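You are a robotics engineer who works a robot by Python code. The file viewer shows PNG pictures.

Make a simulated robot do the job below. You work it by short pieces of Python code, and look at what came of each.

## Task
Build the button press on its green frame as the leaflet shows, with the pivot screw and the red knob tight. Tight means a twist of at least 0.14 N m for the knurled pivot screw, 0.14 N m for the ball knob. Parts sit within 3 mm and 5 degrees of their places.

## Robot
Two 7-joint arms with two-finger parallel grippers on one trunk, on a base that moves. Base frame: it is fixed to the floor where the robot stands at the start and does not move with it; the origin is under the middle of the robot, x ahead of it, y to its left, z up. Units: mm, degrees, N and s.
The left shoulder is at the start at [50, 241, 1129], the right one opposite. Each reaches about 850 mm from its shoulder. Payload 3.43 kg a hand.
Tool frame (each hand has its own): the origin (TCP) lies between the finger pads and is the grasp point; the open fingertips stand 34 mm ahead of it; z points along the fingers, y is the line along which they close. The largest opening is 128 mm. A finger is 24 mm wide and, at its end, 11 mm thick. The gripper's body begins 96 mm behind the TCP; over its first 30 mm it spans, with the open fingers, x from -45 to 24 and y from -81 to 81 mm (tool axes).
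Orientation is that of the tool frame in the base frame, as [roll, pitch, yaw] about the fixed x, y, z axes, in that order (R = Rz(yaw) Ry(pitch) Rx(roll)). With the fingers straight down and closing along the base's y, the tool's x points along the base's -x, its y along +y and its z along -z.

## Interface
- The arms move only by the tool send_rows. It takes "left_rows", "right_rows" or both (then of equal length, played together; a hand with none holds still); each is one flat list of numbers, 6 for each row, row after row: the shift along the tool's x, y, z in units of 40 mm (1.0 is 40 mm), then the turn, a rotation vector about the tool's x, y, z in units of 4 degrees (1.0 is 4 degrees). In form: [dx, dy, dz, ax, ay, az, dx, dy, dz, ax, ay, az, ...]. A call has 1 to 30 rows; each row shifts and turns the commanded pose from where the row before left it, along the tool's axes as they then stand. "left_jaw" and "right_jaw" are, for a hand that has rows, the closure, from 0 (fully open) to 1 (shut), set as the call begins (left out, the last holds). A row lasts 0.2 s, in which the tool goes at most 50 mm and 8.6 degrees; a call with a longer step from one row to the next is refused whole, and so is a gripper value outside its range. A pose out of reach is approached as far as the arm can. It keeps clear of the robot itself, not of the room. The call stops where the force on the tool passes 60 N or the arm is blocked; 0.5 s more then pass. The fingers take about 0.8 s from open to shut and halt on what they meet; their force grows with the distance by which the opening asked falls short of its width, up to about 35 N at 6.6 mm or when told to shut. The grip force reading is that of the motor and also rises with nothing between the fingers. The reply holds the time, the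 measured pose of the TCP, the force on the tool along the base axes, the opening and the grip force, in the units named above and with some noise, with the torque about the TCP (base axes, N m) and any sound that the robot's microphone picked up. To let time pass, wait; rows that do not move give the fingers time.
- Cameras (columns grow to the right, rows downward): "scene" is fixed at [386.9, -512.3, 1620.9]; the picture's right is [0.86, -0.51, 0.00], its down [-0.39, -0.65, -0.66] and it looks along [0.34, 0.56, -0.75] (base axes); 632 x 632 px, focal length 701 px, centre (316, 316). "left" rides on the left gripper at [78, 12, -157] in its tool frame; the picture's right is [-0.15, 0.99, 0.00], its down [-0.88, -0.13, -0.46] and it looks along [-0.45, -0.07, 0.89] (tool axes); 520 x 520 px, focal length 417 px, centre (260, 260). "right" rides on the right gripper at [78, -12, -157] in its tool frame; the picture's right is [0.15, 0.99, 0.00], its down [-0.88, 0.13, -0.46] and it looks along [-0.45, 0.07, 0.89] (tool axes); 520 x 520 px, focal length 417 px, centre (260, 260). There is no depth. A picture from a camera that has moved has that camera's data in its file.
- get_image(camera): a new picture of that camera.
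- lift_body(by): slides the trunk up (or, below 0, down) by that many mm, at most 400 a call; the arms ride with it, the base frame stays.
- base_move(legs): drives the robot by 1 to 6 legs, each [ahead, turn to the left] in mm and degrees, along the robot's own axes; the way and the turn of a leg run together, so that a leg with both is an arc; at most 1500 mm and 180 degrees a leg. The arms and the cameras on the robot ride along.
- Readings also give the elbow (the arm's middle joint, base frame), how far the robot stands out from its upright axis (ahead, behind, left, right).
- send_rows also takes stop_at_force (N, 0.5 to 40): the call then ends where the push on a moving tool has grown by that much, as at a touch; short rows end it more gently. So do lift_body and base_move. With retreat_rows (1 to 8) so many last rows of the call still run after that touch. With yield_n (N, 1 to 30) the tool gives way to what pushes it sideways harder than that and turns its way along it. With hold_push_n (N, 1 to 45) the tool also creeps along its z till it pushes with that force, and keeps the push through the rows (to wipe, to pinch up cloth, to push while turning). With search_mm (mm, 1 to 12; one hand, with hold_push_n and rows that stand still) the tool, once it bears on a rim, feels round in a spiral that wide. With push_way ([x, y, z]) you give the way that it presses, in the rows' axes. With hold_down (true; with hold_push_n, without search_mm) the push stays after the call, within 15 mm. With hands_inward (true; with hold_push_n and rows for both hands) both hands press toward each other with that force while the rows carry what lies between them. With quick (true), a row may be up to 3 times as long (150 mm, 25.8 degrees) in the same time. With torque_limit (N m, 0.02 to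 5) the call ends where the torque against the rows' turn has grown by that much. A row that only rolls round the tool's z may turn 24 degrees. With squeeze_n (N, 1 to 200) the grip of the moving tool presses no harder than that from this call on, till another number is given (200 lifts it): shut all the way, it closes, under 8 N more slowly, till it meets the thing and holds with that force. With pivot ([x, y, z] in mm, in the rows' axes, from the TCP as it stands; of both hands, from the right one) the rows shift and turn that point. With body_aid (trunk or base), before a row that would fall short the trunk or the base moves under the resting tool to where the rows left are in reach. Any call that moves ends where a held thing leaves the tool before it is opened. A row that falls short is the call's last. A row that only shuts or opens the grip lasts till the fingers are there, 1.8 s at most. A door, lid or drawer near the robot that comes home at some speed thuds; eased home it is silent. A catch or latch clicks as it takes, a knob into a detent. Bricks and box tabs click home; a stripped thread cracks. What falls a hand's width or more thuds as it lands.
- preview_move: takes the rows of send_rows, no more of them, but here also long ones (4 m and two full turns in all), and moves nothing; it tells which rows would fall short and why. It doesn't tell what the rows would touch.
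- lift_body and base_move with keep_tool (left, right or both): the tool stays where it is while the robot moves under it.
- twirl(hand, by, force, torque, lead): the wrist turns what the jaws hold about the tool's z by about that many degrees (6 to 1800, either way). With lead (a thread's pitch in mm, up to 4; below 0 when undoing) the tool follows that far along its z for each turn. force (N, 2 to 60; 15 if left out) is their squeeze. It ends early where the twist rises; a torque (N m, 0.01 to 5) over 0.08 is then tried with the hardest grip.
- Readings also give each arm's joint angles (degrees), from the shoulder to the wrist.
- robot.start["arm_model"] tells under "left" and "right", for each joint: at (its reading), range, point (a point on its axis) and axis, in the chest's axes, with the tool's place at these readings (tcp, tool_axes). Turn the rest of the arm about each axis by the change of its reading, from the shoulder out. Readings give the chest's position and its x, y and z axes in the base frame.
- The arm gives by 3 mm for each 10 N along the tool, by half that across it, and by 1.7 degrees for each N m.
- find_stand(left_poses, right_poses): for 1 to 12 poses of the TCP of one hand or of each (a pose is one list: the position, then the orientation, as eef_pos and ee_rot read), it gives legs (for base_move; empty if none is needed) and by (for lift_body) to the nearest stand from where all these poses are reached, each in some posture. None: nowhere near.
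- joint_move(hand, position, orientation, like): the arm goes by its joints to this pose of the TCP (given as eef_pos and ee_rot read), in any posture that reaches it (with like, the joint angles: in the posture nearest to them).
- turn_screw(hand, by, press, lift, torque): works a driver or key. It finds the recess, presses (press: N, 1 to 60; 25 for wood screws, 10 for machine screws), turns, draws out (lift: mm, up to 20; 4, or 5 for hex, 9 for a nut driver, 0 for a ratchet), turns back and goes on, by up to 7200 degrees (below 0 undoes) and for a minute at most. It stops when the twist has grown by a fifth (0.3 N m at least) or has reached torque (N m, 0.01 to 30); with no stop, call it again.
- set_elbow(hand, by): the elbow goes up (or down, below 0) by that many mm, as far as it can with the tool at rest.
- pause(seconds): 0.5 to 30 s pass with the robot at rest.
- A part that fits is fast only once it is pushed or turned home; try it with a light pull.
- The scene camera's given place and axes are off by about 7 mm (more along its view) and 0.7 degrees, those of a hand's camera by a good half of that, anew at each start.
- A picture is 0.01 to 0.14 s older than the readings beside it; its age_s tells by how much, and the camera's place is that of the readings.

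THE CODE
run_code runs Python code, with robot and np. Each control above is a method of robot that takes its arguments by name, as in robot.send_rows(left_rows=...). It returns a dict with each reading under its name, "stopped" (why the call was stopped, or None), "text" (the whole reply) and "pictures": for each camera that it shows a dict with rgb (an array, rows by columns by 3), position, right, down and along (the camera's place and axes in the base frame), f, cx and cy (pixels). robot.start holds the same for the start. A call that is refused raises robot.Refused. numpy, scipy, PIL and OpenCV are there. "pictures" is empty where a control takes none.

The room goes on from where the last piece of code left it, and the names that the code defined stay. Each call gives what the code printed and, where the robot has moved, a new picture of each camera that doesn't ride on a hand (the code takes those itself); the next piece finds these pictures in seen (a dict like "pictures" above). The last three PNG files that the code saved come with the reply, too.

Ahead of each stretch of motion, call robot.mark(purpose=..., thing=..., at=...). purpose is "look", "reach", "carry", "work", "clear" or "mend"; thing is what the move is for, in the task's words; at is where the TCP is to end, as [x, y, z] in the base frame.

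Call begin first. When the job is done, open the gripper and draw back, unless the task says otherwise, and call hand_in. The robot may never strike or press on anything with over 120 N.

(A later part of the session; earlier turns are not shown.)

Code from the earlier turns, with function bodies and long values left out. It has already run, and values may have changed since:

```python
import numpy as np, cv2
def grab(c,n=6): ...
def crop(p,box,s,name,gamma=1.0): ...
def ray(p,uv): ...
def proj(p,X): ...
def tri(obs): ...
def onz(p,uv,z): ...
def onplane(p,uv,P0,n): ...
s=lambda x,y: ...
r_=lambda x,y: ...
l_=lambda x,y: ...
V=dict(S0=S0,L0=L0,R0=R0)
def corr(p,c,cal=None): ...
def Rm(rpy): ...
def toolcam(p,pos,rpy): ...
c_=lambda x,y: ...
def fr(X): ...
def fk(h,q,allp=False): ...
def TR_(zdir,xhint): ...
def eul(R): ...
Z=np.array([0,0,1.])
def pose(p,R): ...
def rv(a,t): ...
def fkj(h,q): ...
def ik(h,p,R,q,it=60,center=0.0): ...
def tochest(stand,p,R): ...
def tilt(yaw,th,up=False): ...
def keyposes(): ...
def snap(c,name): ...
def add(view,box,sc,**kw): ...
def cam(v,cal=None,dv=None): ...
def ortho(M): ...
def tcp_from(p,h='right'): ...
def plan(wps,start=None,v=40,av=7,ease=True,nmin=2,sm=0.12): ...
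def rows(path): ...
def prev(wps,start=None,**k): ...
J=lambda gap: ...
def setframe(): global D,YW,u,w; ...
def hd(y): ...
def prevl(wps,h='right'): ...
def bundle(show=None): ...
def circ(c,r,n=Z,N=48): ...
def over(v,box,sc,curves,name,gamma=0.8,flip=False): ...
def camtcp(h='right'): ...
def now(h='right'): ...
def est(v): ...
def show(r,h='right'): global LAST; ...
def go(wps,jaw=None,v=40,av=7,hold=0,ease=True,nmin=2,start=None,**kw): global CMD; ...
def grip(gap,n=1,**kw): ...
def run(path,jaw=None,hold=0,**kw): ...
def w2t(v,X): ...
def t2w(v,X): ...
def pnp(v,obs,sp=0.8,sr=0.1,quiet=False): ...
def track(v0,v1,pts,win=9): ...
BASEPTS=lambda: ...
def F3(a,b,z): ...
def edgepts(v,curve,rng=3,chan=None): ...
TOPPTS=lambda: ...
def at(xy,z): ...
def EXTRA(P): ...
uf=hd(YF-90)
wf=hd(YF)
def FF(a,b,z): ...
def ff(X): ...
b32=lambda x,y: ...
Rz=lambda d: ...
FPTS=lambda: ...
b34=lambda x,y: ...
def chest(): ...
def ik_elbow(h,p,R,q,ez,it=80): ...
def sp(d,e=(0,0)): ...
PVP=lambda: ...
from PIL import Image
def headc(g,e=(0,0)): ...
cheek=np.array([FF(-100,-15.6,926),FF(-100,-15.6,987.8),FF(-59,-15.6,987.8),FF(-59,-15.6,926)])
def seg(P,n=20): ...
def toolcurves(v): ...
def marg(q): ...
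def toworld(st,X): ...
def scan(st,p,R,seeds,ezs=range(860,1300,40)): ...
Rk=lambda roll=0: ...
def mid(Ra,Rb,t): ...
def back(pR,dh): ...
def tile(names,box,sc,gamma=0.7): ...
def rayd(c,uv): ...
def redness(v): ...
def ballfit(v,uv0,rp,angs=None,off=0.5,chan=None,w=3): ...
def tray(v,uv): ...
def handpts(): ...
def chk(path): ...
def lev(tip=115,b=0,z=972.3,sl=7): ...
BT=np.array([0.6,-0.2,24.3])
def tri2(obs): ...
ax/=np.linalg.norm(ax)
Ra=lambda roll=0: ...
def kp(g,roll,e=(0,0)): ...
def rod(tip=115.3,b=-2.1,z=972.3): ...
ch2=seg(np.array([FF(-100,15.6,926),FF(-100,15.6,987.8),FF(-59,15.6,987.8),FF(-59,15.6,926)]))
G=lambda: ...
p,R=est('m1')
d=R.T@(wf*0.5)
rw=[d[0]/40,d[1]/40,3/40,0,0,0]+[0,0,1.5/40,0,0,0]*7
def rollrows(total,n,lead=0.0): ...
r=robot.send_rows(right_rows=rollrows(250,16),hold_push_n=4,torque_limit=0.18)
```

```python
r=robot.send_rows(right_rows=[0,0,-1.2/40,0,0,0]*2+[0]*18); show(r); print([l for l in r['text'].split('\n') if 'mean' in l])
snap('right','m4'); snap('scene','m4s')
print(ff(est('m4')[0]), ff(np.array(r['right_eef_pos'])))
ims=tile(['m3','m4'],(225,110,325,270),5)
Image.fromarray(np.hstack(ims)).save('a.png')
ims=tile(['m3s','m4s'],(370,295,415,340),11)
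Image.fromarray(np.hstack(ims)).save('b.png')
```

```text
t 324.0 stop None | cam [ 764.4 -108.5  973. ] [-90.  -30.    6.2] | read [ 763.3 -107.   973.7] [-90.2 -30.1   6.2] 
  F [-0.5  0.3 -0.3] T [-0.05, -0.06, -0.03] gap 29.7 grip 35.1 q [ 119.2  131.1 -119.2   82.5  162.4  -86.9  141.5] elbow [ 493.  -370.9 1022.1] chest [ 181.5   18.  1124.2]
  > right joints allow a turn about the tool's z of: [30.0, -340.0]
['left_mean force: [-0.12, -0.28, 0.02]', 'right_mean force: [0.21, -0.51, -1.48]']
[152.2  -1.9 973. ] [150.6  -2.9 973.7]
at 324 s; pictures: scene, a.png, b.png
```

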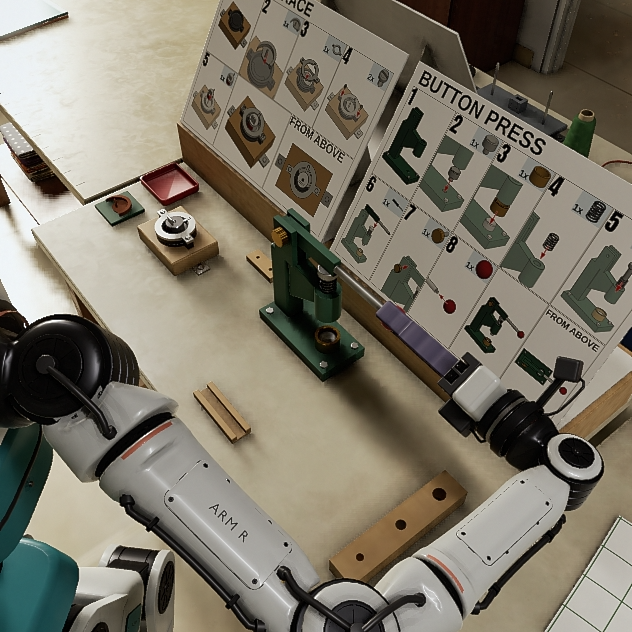

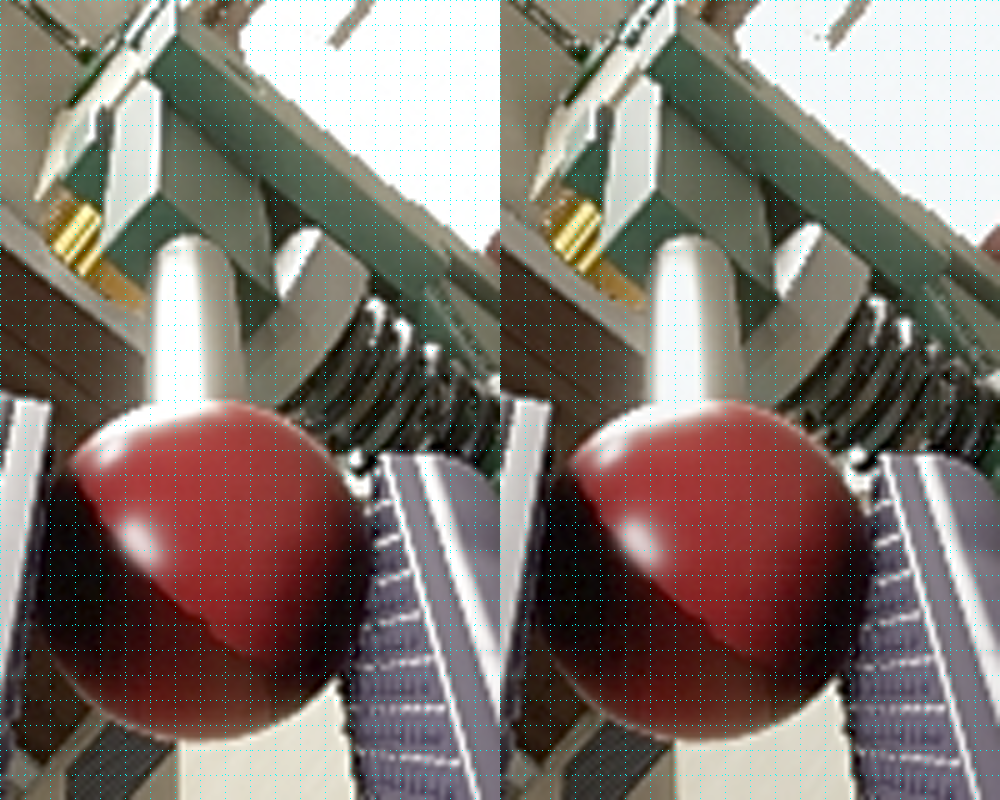

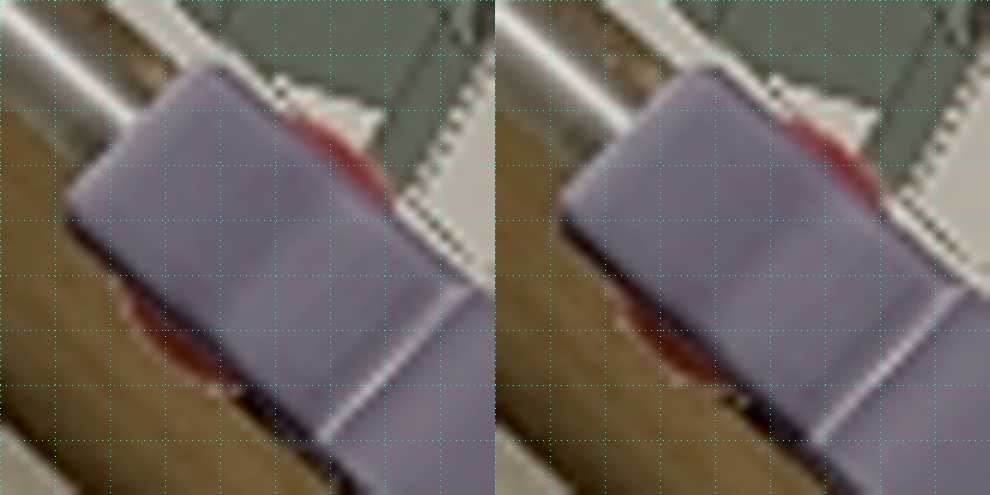

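```python
r=robot.send_rows(right_rows=[0,0,-0.9/40,0,0,0]*2+[0]*18); show(r); print([l for l in r['text'].split('\n') if 'mean' in l])
snap('right','m5'); snap('scene','m5s')
print(ff(est('m5')[0]), ff(np.array(r['right_eef_pos'])))
ims=tile(['m4','m5'],(225,110,325,270),5)
Image.fromarray(np.hstack(ims)).save('a.png')
ims=tile(['m4s','m5s'],(370,295,415,340),11)
Image.fromarray(np.hstack(ims)).save('b.png')
```

```text
t 325.1 stop None | cam [ 763.7 -108.3  972.8] [-90.3 -30.    6.1] | read [ 763.8 -107.4  974.1] [-90.3 -30.1   6.3] 
  F [-0.4  2.8 -1.8] T [-0.11, 0.01, -0.03] gap 29.7 grip 34.6 q [ 122.1  132.1 -118.7   82.3  159.7  -87.7  143.7] elbow [ 493.7 -366.5 1012.9] chest [ 181.5   18.2 1124.9]
  > right joints allow a turn about the tool's z of: [30.0, -340.0]
['left_mean force: [0.38, 0.15, -0.31]', 'right_mean force: [-0.24, 2.75, -1.61]']
[151.9  -2.6 972.8] [151.   -2.4 974.1]
at 325 s; pictures: scene, a.png, b.png
```

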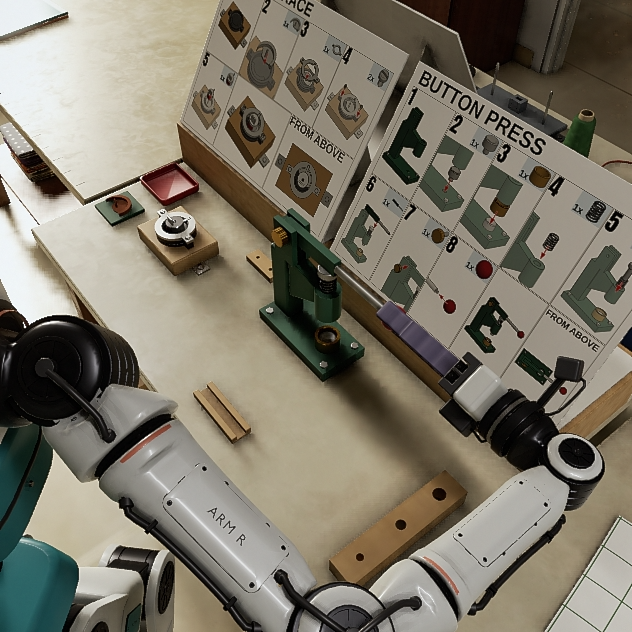

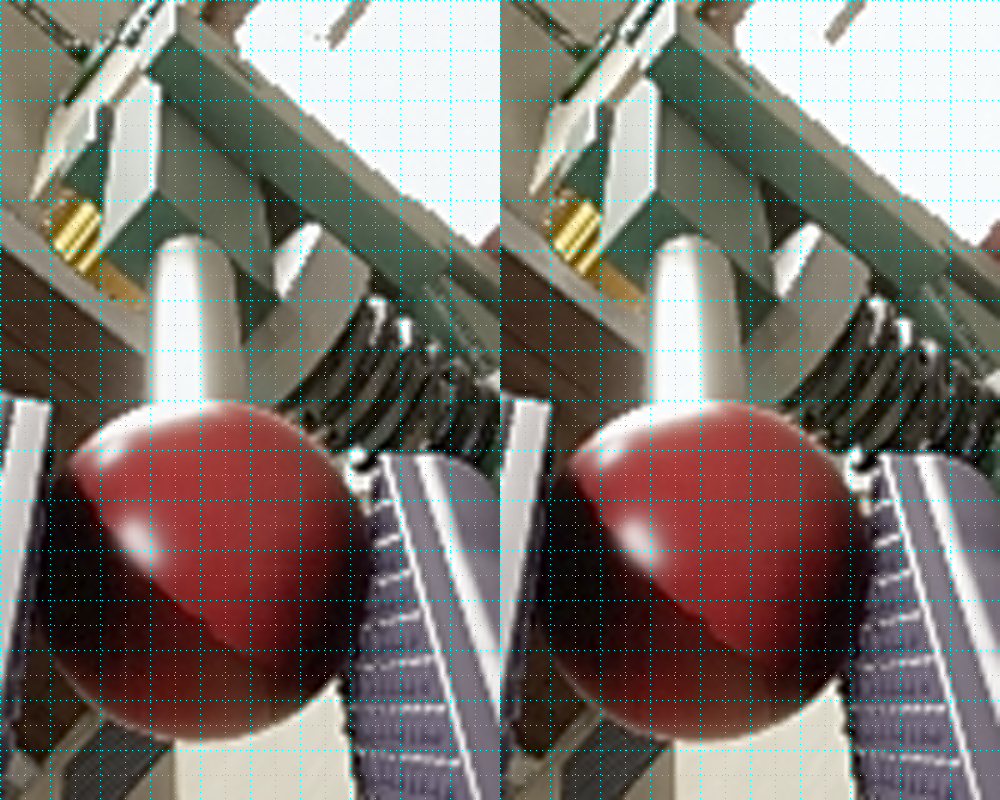

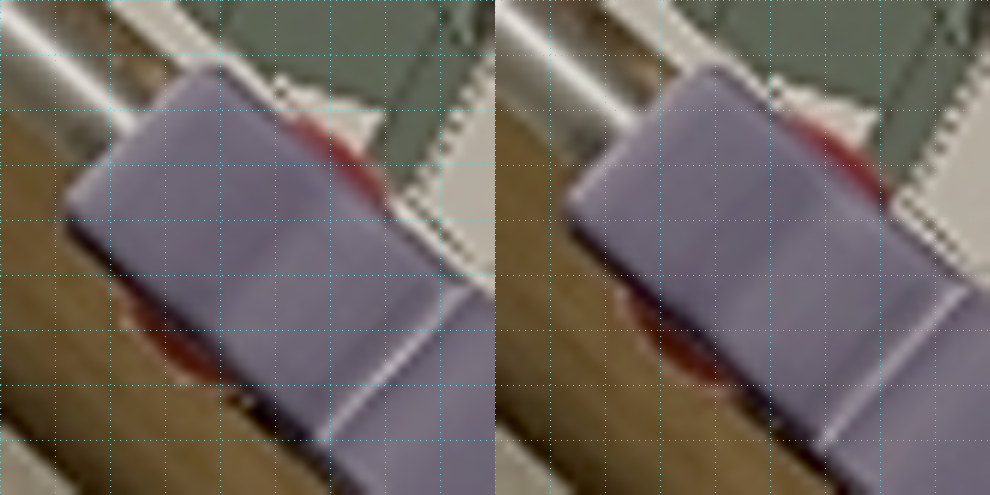

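```python
def curroll():
    R=now()[1]; M=Ra(0).T@R
    a=np.degrees(np.arctan2(M[1,0],M[0,0])); return a+360 if a<-60 else a
def stroke(shift=None,lo=-8,hi=240,sq=12,lim=0.1):
    r=robot.send_rows(right_rows=[0]*6,right_jaw=float(J(41)))
    tot=lo-curroll(); rw=rollrows(tot,13)
    if shift is not None:
        d=now()[1].T@shift; rw=[d[0]/40,d[1]/40,d[2]/40,0,0,rw[5]*0.6]+rw[6:11]+[rw[11]+rw[5]*0.4*0]+rw[12:-1]+[rw[-1]+rw[5]*0.4]
        rw=[float(x) for x in rw]
    r=robot.send_rows(right_rows=rw)
    if r['stopped']: print('back:',r['stopped']); return r
    r=robot.send_rows(right_rows=[0]*6,right_jaw=1.0,squeeze_n=sq)
    g=r['right_finger_gap']; f0=r['right_wrist_force']; a0=curroll()
    r=robot.send_rows(right_rows=rollrows(hi-a0,14,1.25),torque_limit=lim)
    print('t',r['time_s'],'from %.0f to %.0f'%(a0,curroll()),'gap',g,'F',f0,'->',r['right_wrist_force'],'Tz %.2f'%(np.array(r['right_ft_torque'])@ax),'pos',ff(np.array(r['right_eef_pos'])),'elbow',r['right_elbow'],'stop',r['stopped'])
    for l in r['text'].split('\n'):
        if 'sound' in l or 'heard' in l or 'short' in l: print(l)
    return r
print(curroll())
r=stroke(shift=ax*3.3-Z*0.7); LAST=r
snap('right','m6'); snap('scene','m6s')
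ims=tile(['m4','m6'],(225,110,325,270),5)
Image.fromarray(np.hstack(ims)).save('a.png')
ims=tile(['m4s','m6s'],(370,295,415,340),11)
Image.fromarray(np.hstack(ims)).save('b.png')
```

```text
239.93817584417928
t 333.5 from 296 to 268 gap 29.6 F [-0.8, -1.3, 0.1] -> [-0.3, -0.3, -0.1] Tz 0.03 pos [150.3  -2.9 971.3] elbow [492.4, -320.1, 933.8] stop None
at 334 s; pictures: scene, a.png, b.png
```

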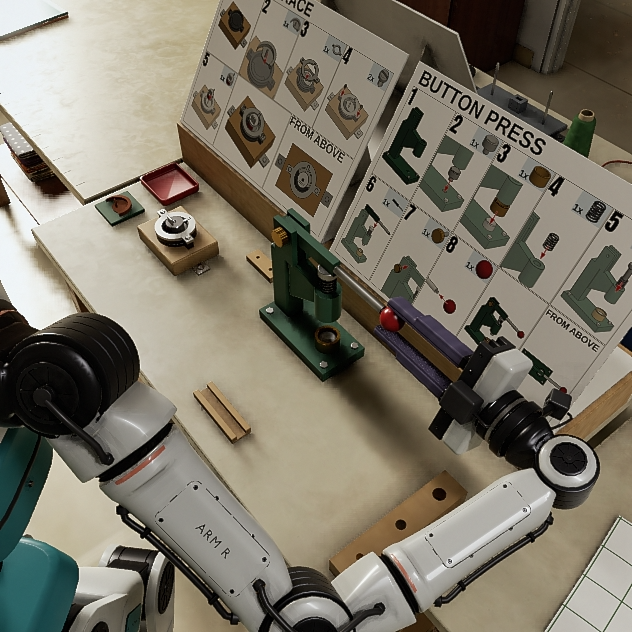

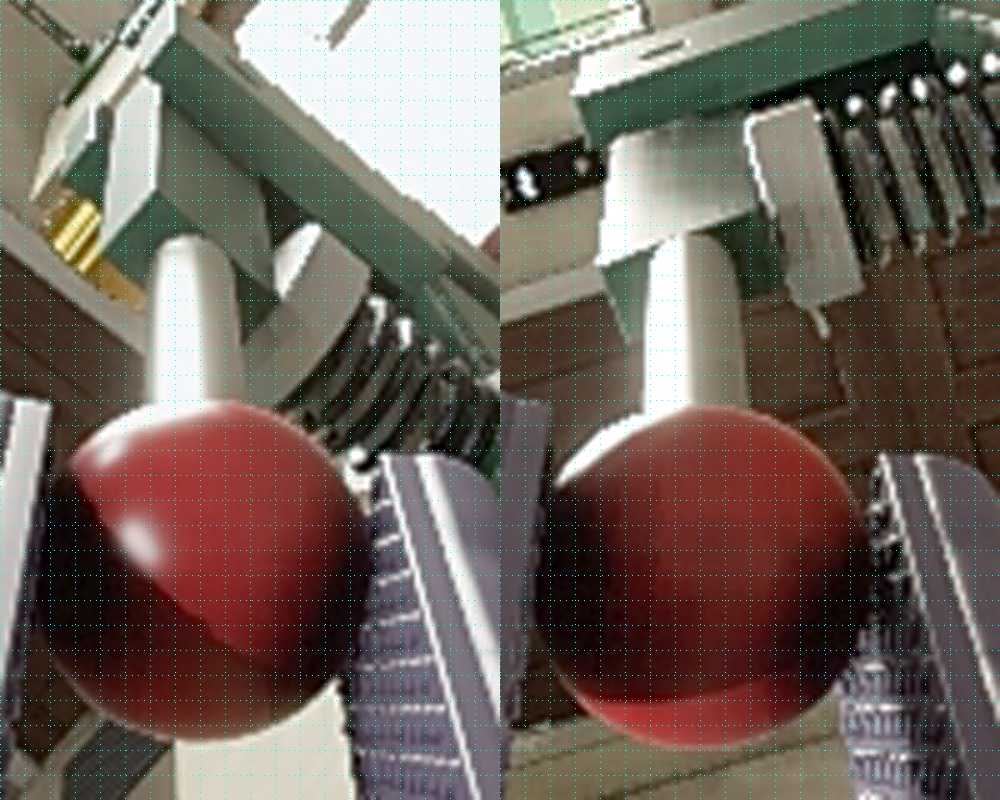

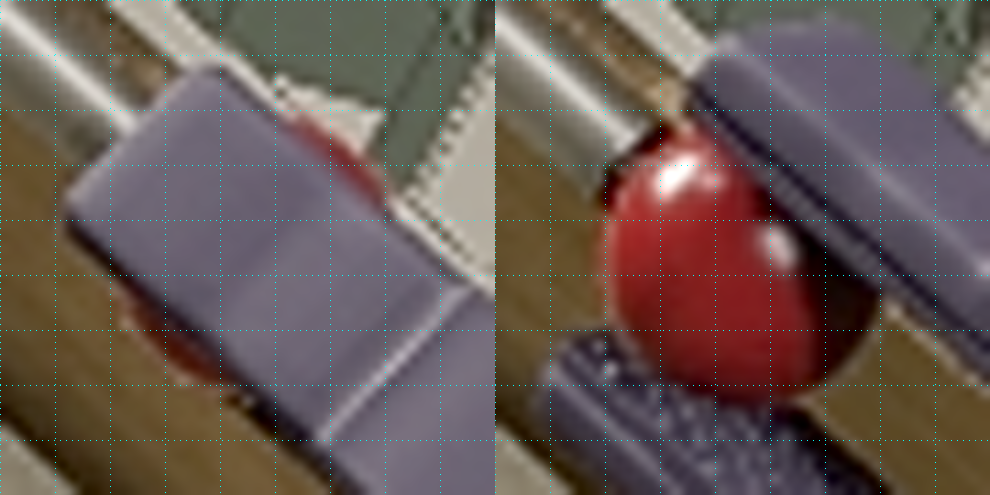

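```python
print(LAST['text'])
print(curroll(), now())
M=Ra(0).T@Rm(LAST['right_ee_rot']); print(np.degrees(np.arctan2(M[1,0],M[0,0])))
rw=rollrows(-248,13); print(sum(rw[5::6])*4, len(rw))
d=np.array([.1,.2,.3]); rw2=[d[0]/40,d[1]/40,d[2]/40,0,0,rw[5]*0.6]+rw[6:11]+[rw[11]+rw[5]*0.4*0]+rw[12:-1]+[rw[-1]+rw[5]*0.4]
print(np.array(rw2).reshape(-1,6), sum(rw2[5::6])*4)
Image.fromarray(V['m6']['rgb']).resize((1040,1040)).save('a.png')
crop(V['m6s'],(480,330,632,482),6,'b.png',0.7)
```

```text
time_s: 333.5
left_eef_pos: [239.3, 453.6, 1145.3]
left_ee_rot: [-180.0, 0.0, -128.2]
left_wrist_force: [-0.3, -0.6, -0.4]
left_ft_torque: [0.0, 0.02, 0.02]
left_finger_gap: 128.0
left_grip_force: 0.0
left_joint angles: [-22.8, 140.4, 50.0, 101.7, 137.5, -93.0, 45.1]
left_elbow: [-56.0, 403.5, 1350.3]
right_eef_pos: [763.2, -106.7, 971.3]
right_ee_rot: [-89.9, 26.3, 6.3]
right_wrist_force: [-0.3, -0.3, -0.1]
right_ft_torque: [0.05, 0.04, -0.04]
right_finger_gap: 29.6
right_grip_force: 9.8
right_joint angles: [145.3, 140.5, -113.3, 82.3, 139.1, -97.4, -144.0]
right_elbow: [492.4, -320.1, 933.8]
right joints allow a turn about the tool's z of: [330.0, -40.0]
trunk travel left (down, up): [-297.0, 104.0]
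robot x, y, heading: [183.1, 18.9, 51.8]
stands out: [427.0, 280.0, 501.0, 751.0]
chest position: [181.4, 18.0, 1125.1]
chest axes: [[0.6191, 0.7853, 0.0], [-0.7853, 0.6191, 0.0], [0.0, 0.0, 1.0]]
296.23595318499326 (array([ 762.9, -107.1,  971.7]), array([[ 0.9, -0.4, -0.1],
       [ 0.1, -0. ,  1. ],
       [-0.4, -0.9,  0. ]]))
-63.69999864493865
-247.99999999999997 78
[[ 0.   0.   0.   0.   0.  -1.5]
 [ 0.   0.  -0.   0.   0.  -5.2]
 [ 0.   0.  -0.   0.   0.  -5.2]
 [ 0.   0.  -0.   0.   0.  -5.2]
 [ 0.   0.  -0.   0.   0.  -5.2]
 [ 0.   0.  -0.   0.   0.  -5.2]
 [ 0.   0.  -0.   0.   0.  -5.2]
 [ 0.   0.  -0.   0.   0.  -5.2]
 [ 0.   0.  -0.   0.   0.  -5.2]
 [ 0.   0.  -0.   0.   0.  -5.2]
 [ 0.   0.  -0.   0.   0.  -5.2]
 [ 0.   0.  -0.   0.   0.  -5.2]
 [ 0.   0.  -0.   0.   0.  -3.6]] -247.99999999999997
at 334 s; pictures: a.png, b.png
```

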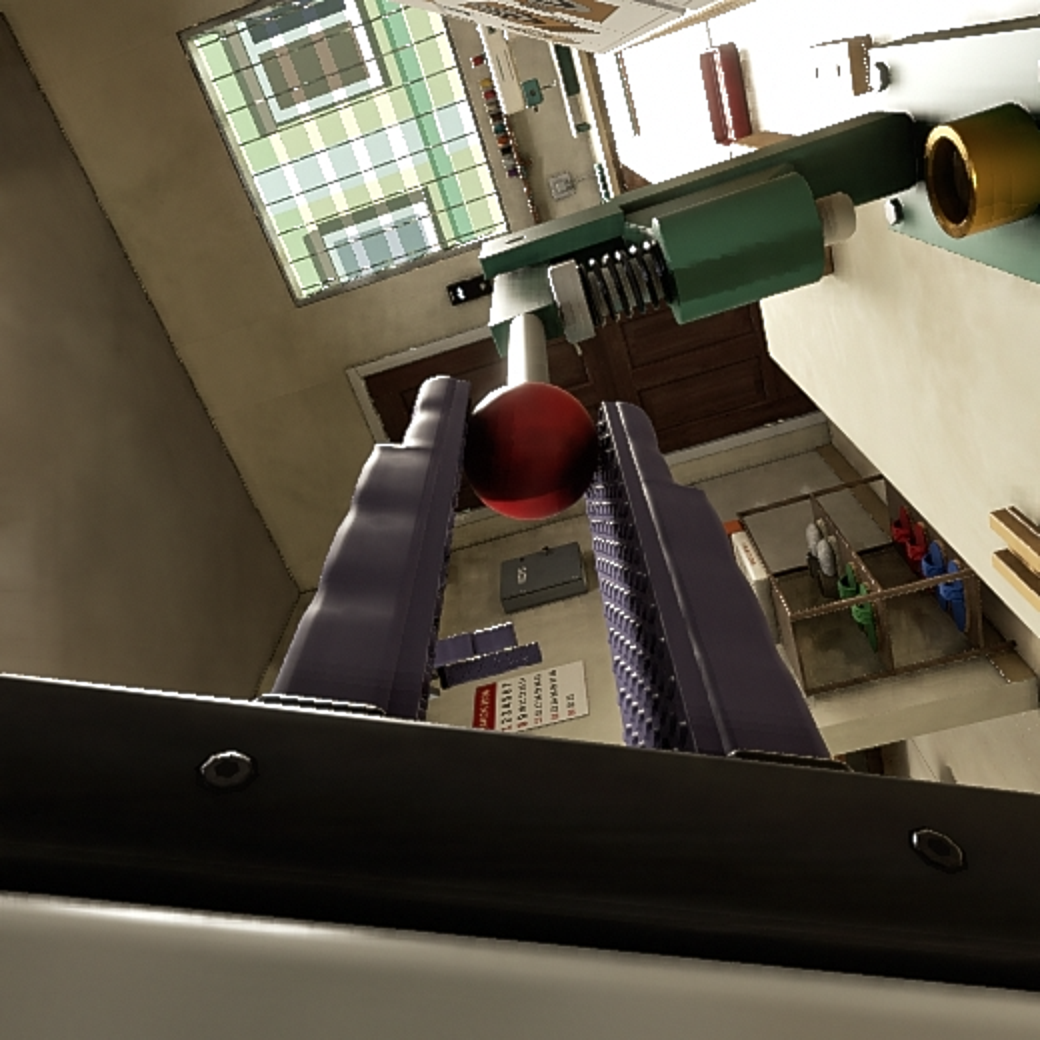

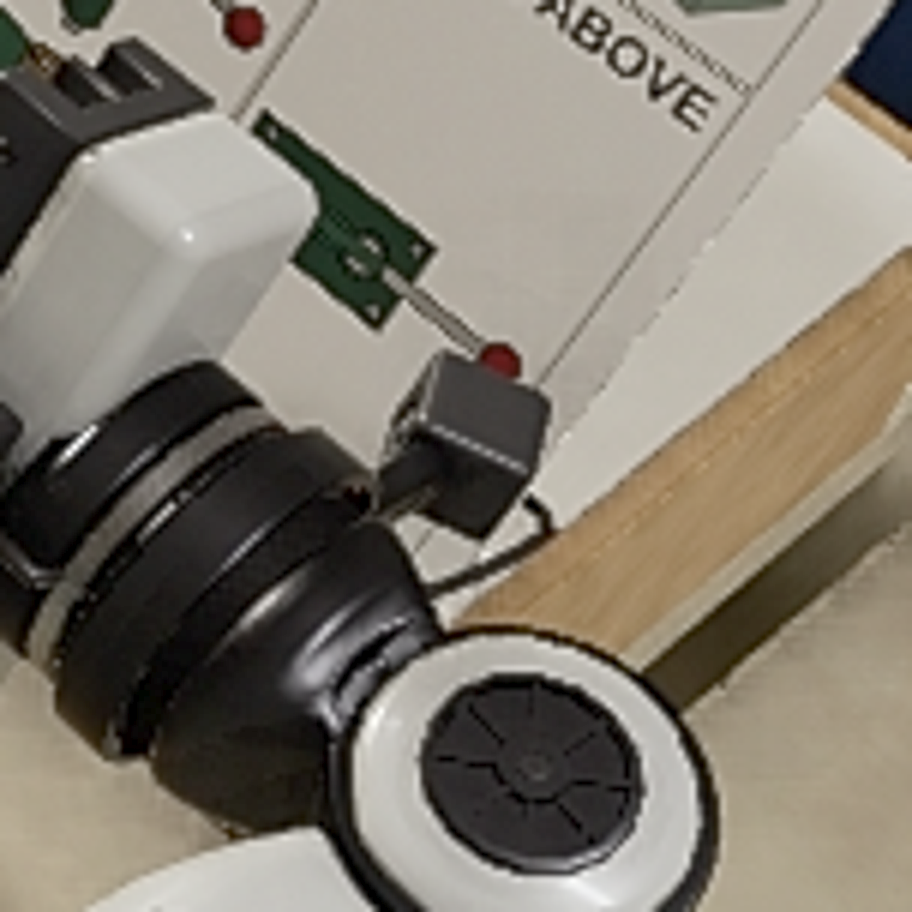

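```python
def rollof(r):
    M=Ra(0).T@Rm(r['right_ee_rot']); a=np.degrees(np.arctan2(M[1,0],M[0,0])); return a+360 if a<-90 else a
def fwd(r,hi=240,lim=0.1):
    global LAST
    a0=rollof(r); tot=hi-a0; assert 0<tot<320, tot
    r=robot.send_rows(right_rows=rollrows(tot,int(np.ceil(tot/19))+1,1.25),torque_limit=lim); LAST=r
    print('t',r['time_s'],'from %.0f to %.0f'%(a0,rollof(r)),'gap',r['right_finger_gap'],'F',r['right_wrist_force'],'Tz %.2f'%(np.array(r['right_ft_torque'])@ax),'pos',ff(np.array(r['right_eef_pos'])),'elbow',r['right_elbow'],'stop',r['stopped'])
    for l in r['text'].split('\n'):
        if 'sound' in l or 'heard' in l or 'short' in l: print(l)
    return r
def regrip(lo=-8,sq=12):
    global LAST
    r=robot.send_rows(right_rows=[0]*6,right_jaw=float(J(41))); LAST=r
    tot=lo-rollof(r); assert -260<tot<0, tot
    r=robot.send_rows(right_rows=rollrows(tot,max(2,int(np.ceil(-tot/21))+1))); LAST=r
    assert r['stopped'] is None, r['stopped']
    r=robot.send_rows(right_rows=[0]*6,right_jaw=1.0,squeeze_n=sq); LAST=r
    return r
r=fwd(LAST); turned=194+rollof(r)+63.7
if r['stopped'] is None:
    r=regrip(); a0=rollof(r); r=fwd(r); turned+=rollof(r)-a0
print('turned',turned)
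snap('right','m7'); snap('scene','m7s')
ims=tile(['m4','m7'],(225,110,325,270),5)
Image.fromarray(np.hstack(ims)).save('a.png')
ims=tile(['m4s','m7s'],(370,295,415,340),11)
Image.fromarray(np.hstack(ims)).save('b.png')
```

```text
t 337.3 from -64 to 240 gap 29.6 F [0.0, 0.1, -0.3] Tz -0.06 pos [149.3  -1.6 972.6] elbow [493.4, -360.4, 999.7] stop None
t 345.8 from -8 to 240 gap 30.3 F [0.4, -1.4, -1.1] Tz -0.01 pos [146.7  -0.8 972.6] elbow [489.6, -364.1, 1004.3] stop None
turned 745.499053191056
at 346 s; pictures: scene, a.png, b.png
```

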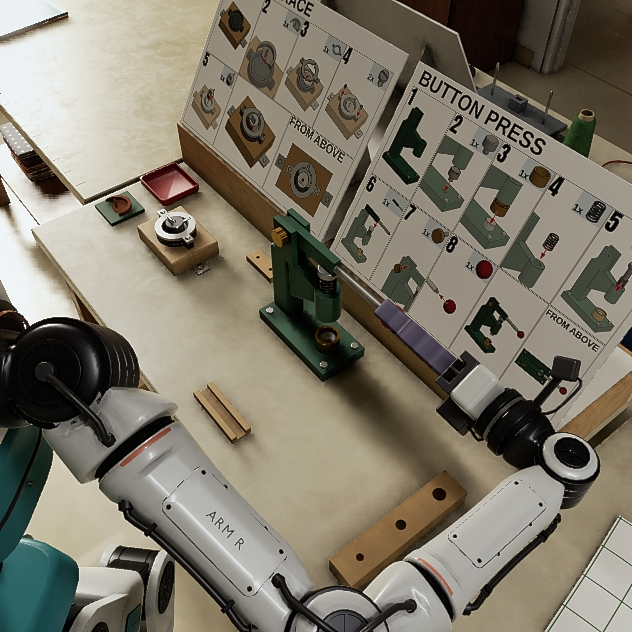

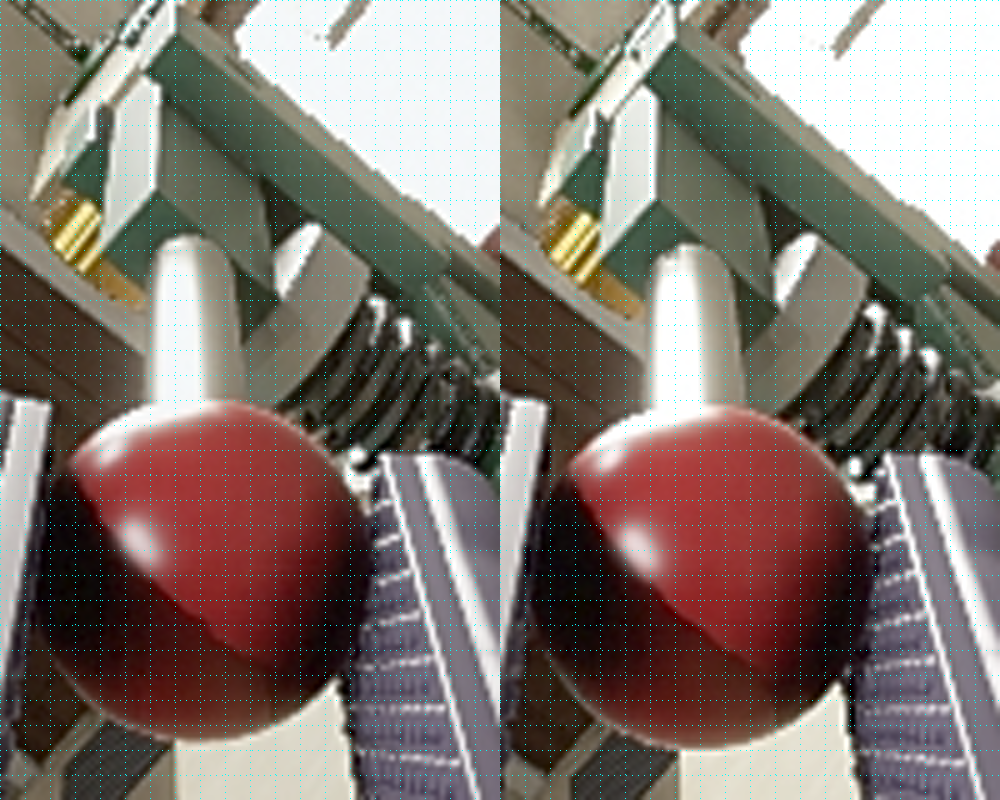

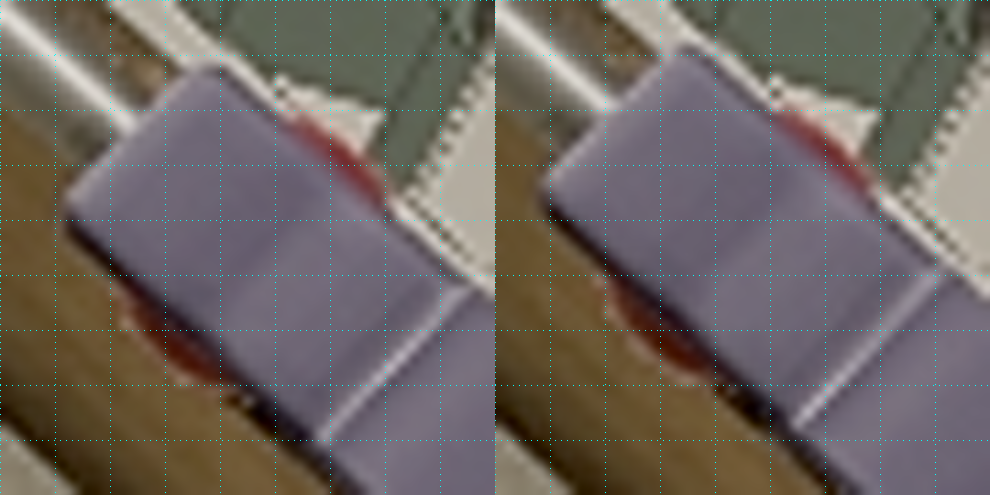

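```python
for i in range(4):
    r=regrip(); a0=rollof(r); r=fwd(r); turned+=rollof(r)-a0
    snap('right','n%d'%i); snap('scene','n%ds'%i); last=i
    if r['stopped'] is not None: break
print('turned',turned)
ims=tile(['m7','n%d'%last],(225,110,325,270),5)
Image.fromarray(np.hstack(ims)).save('a.png')
ims=tile(['m7s','n%ds'%last],(370,295,415,340),11)
Image.fromarray(np.hstack(ims)).save('b.png')
```

```text
t 354.2 from -8 to 240 gap 29.5 F [0.4, 0.2, -0.7] Tz -0.06 pos [147.3  -2.9 972.7] elbow [491.3, -367.3, 1009.5] stop None
t 362.9 from -8 to 240 gap 30.2 F [1.1, -0.6, 0.7] Tz -0.01 pos [144.7  -0.9 972.1] elbow [490.1, -363.4, 1000.0] stop None
t 371.3 from -8 to 198 gap 29.8 F [0.2, 0.6, -0.7] Tz 0.12 pos [143.2  -2.2 972.7] elbow [491.5, -358.7, 992.6] stop stopped in row 14 (right hand): the torque grew by the amount asked; the commanded pose is now the measured one
turned 1448.0971573996883
at 371 s; pictures: scene, a.png, b.png
```

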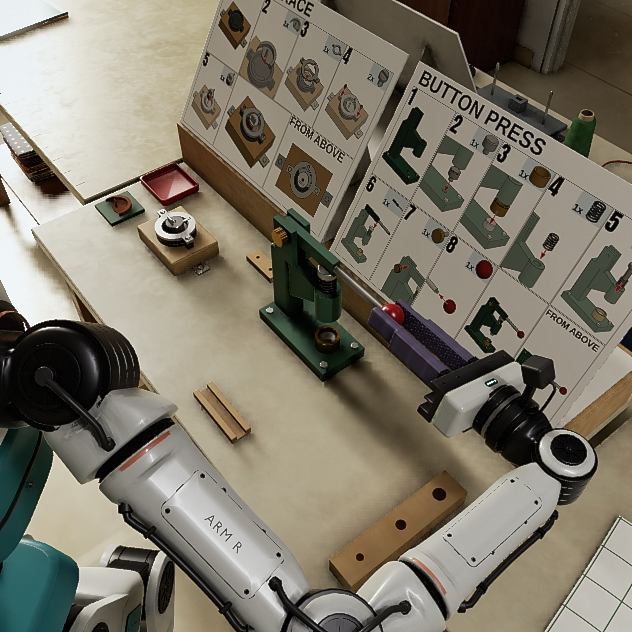

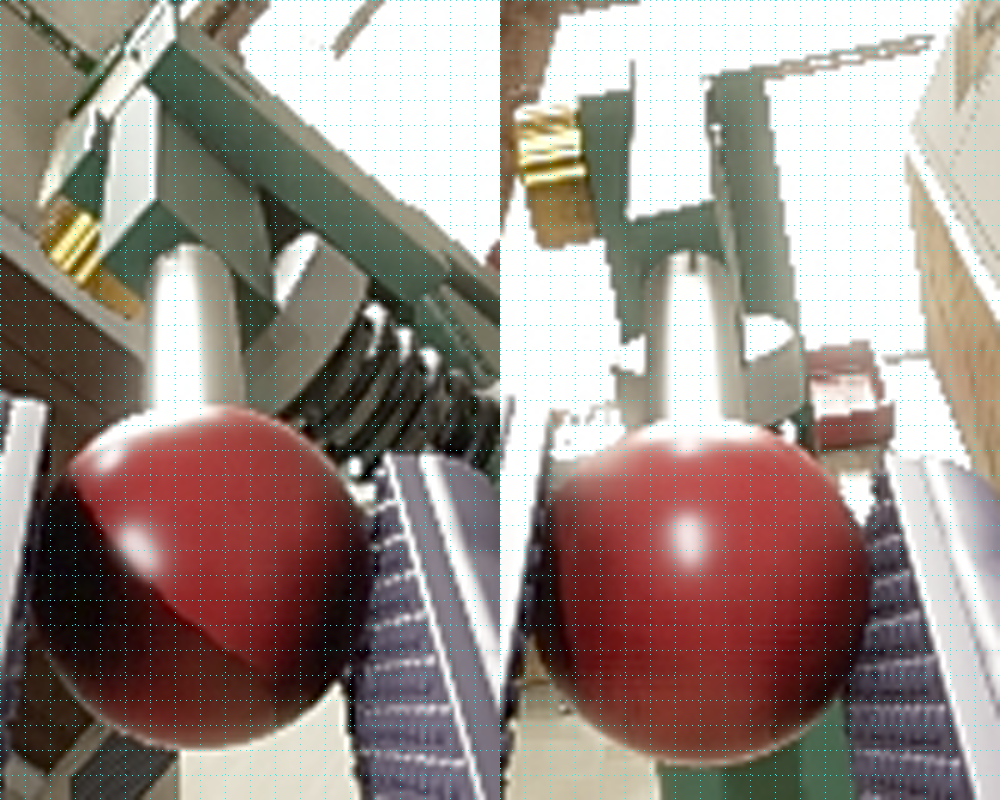

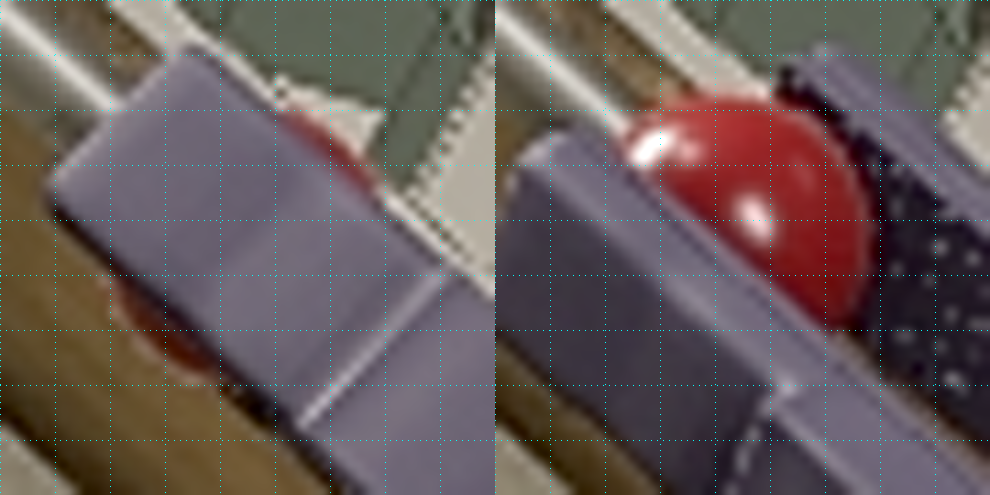

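```python
print(LAST['text'][-700:])
r=robot.twirl(hand='right',by=180,force=15,torque=0.22,lead=1.25); LAST=r
print(r['text'])
print('roll',rollof(r),ff(np.array(r['right_eef_pos'])))
snap('right','t0'); snap('scene','t0s')
ims=tile(['n2','t0'],(225,110,325,270),5)
Image.fromarray(np.hstack(ims)).save('a.png')
ims=tile(['n2s','t0s'],(370,295,415,340),11)
Image.fromarray(np.hstack(ims)).save('b.png')
```

```text
9.6, 972.7]
right_ee_rot: [-90.0, -71.8, 6.2]
right_wrist_force: [0.2, 0.6, -0.7]
right_ft_torque: [-0.03, 0.12, -0.03]
right_finger_gap: 29.8
right_grip_force: 10.2
right_joint angles: [128.1, 134.2, -118.4, 83.5, 154.6, -88.2, 106.2]
right_elbow: [491.5, -358.7, 992.6]
right joints allow a turn about the tool's z of: [70.0, -300.0]
trunk travel left (down, up): [-297.0, 104.0]
robot x, y, heading: [183.1, 18.9, 51.8]
stands out: [427.0, 280.0, 500.0, 745.0]
chest position: [181.6, 17.9, 1125.3]
chest axes: [[0.6191, 0.7853, -0.0001], [-0.7853, 0.6191, 0.0001], [0.0001, 0.0, 1.0]]
stopped in row 14 (right hand): the torque grew by the amount asked; the commanded pose is now the measured one
time_s: 382.1
left_eef_pos: [239.3, 453.6, 1145.3]
left_ee_rot: [-180.0, 0.0, -128.2]
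left_wrist_force: [-1.0, -0.6, 0.0]
left_mean force: [-0.12, 0.08, 0.02]
left_ft_torque: [-0.04, -0.03, 0.0]
left_finger_gap: 128.0
left_grip_force: 0.0
left_joint angles: [-22.7, 140.5, 50.0, 101.5, 137.6, -93.2, 45.1]
left_elbow: [-54.1, 405.5, 1349.5]
right_eef_pos: [763.0, -99.6, 972.7]
right_ee_rot: [-90.3, -56.8, 6.6]
right_wrist_force: [0.3, -0.3, 0.1]
right_mean force: [0.17, 0.13, -0.17]
right_ft_torque: [-0.03, 0.03, -0.02]
right_finger_gap: 46.0
right_grip_force: 0.1
right_joint angles: [123.1, 132.3, -119.2, 83.4, 159.1, -86.7, 117.5]
right_elbow: [493.1, -365.7, 1009.4]
trunk travel left (down, up): [-296.0, 105.0]
robot x, y, heading: [183.1, 18.9, 51.8]
stands out: [427.0, 280.0, 500.0, 746.0]
chest position: [181.5, 17.9, 1125.3]
chest axes: [[0.6191, 0.7853, 0.0], [-0.7853, 0.6191, 0.0], [0.0, 0.0, 1.0]]
fingers rolled: 11.0
strokes: 2
stopped: the twist at the wrist rose to the torque asked for
roll 213.19968601491115 [143.2  -2.3 972.7]
at 382 s; pictures: scene, a.png, b.png
```

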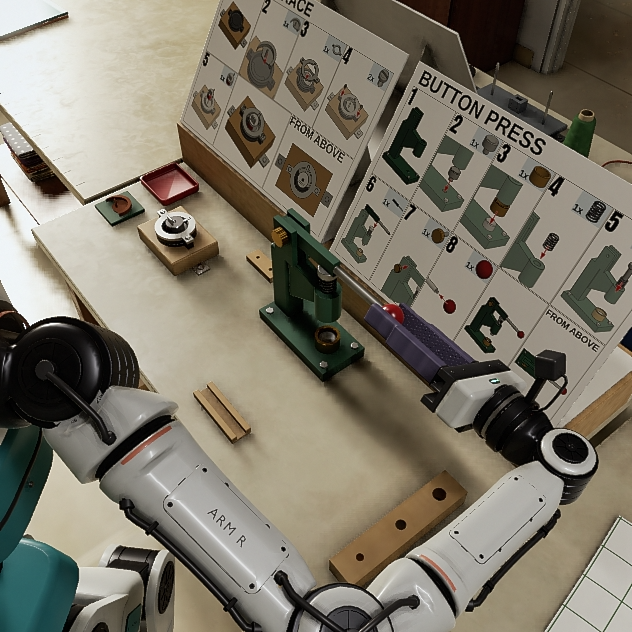

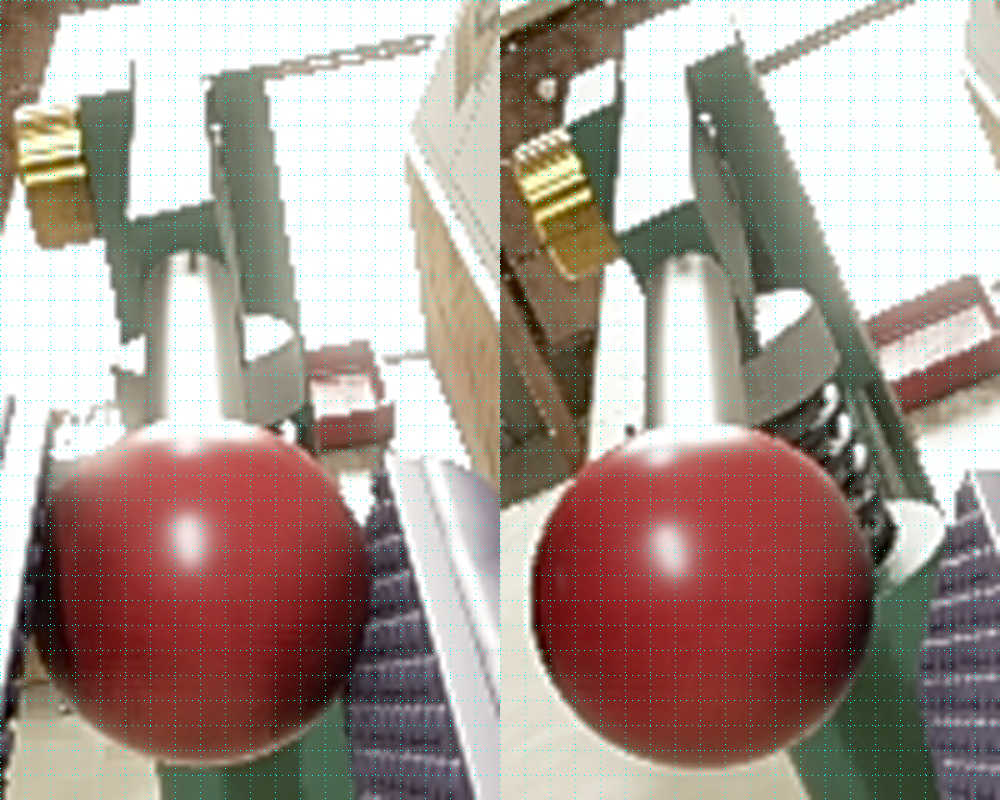

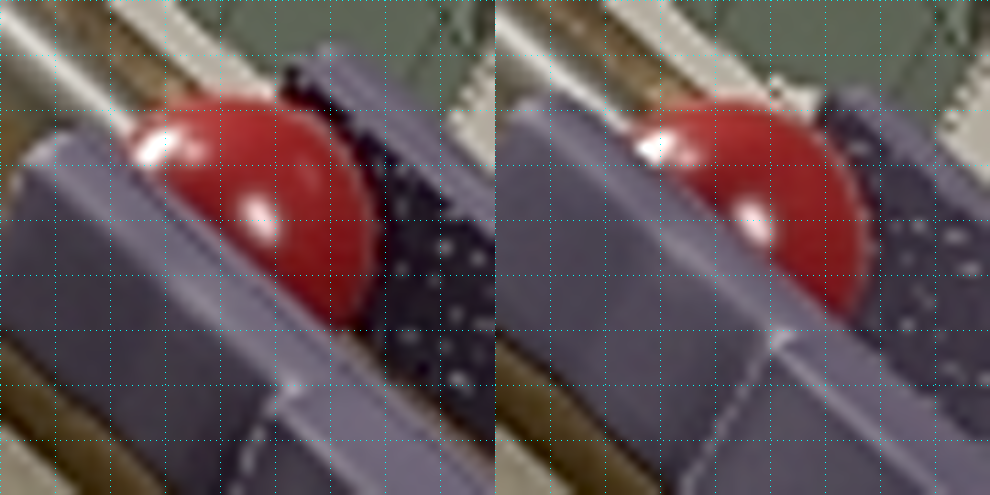

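```python
r=robot.send_rows(right_rows=[0]*6,right_jaw=1.0,squeeze_n=200); LAST=r
print(r['right_finger_gap'],r['right_grip_force'],r['right_wrist_force'],'Tz %.3f'%(np.array(r['right_ft_torque'])@ax),rollof(r))
r=robot.send_rows(right_rows=[0,0,0,0,0,1.0/4]*24,torque_limit=0.2); LAST=r
print(r['right_finger_gap'],r['right_grip_force'],r['right_wrist_force'],'Tz %.3f'%(np.array(r['right_ft_torque'])@ax),rollof(r),r['stopped'])
print(r['text'][-300:])
crop(V['n2'],(220,118,270,168),20,'a.png',1.0)
crop(V['t0'],(220,118,270,168),20,'b.png',1.0)
```

```text
29.3 35.1 [0.3, -0.3, -0.1] Tz 0.012 213.19987012356492
29.4 34.5 [-0.1, -0.2, -0.4] Tz 0.004 217.19979701604493 stopped in row 6 (right hand): the torque grew by the amount asked; the commanded pose is now the measured one
, y, heading: [183.0, 18.9, 51.8]
stands out: [427.0, 280.0, 500.0, 745.0]
chest position: [181.5, 17.9, 1125.3]
chest axes: [[0.6191, 0.7853, 0.0], [-0.7853, 0.6191, 0.0], [0.0, 0.0, 1.0]]
stopped in row 6 (right hand): the torque grew by the amount asked; the commanded pose is now the measured one
at 385 s; pictures: scene, a.png, b.png
```

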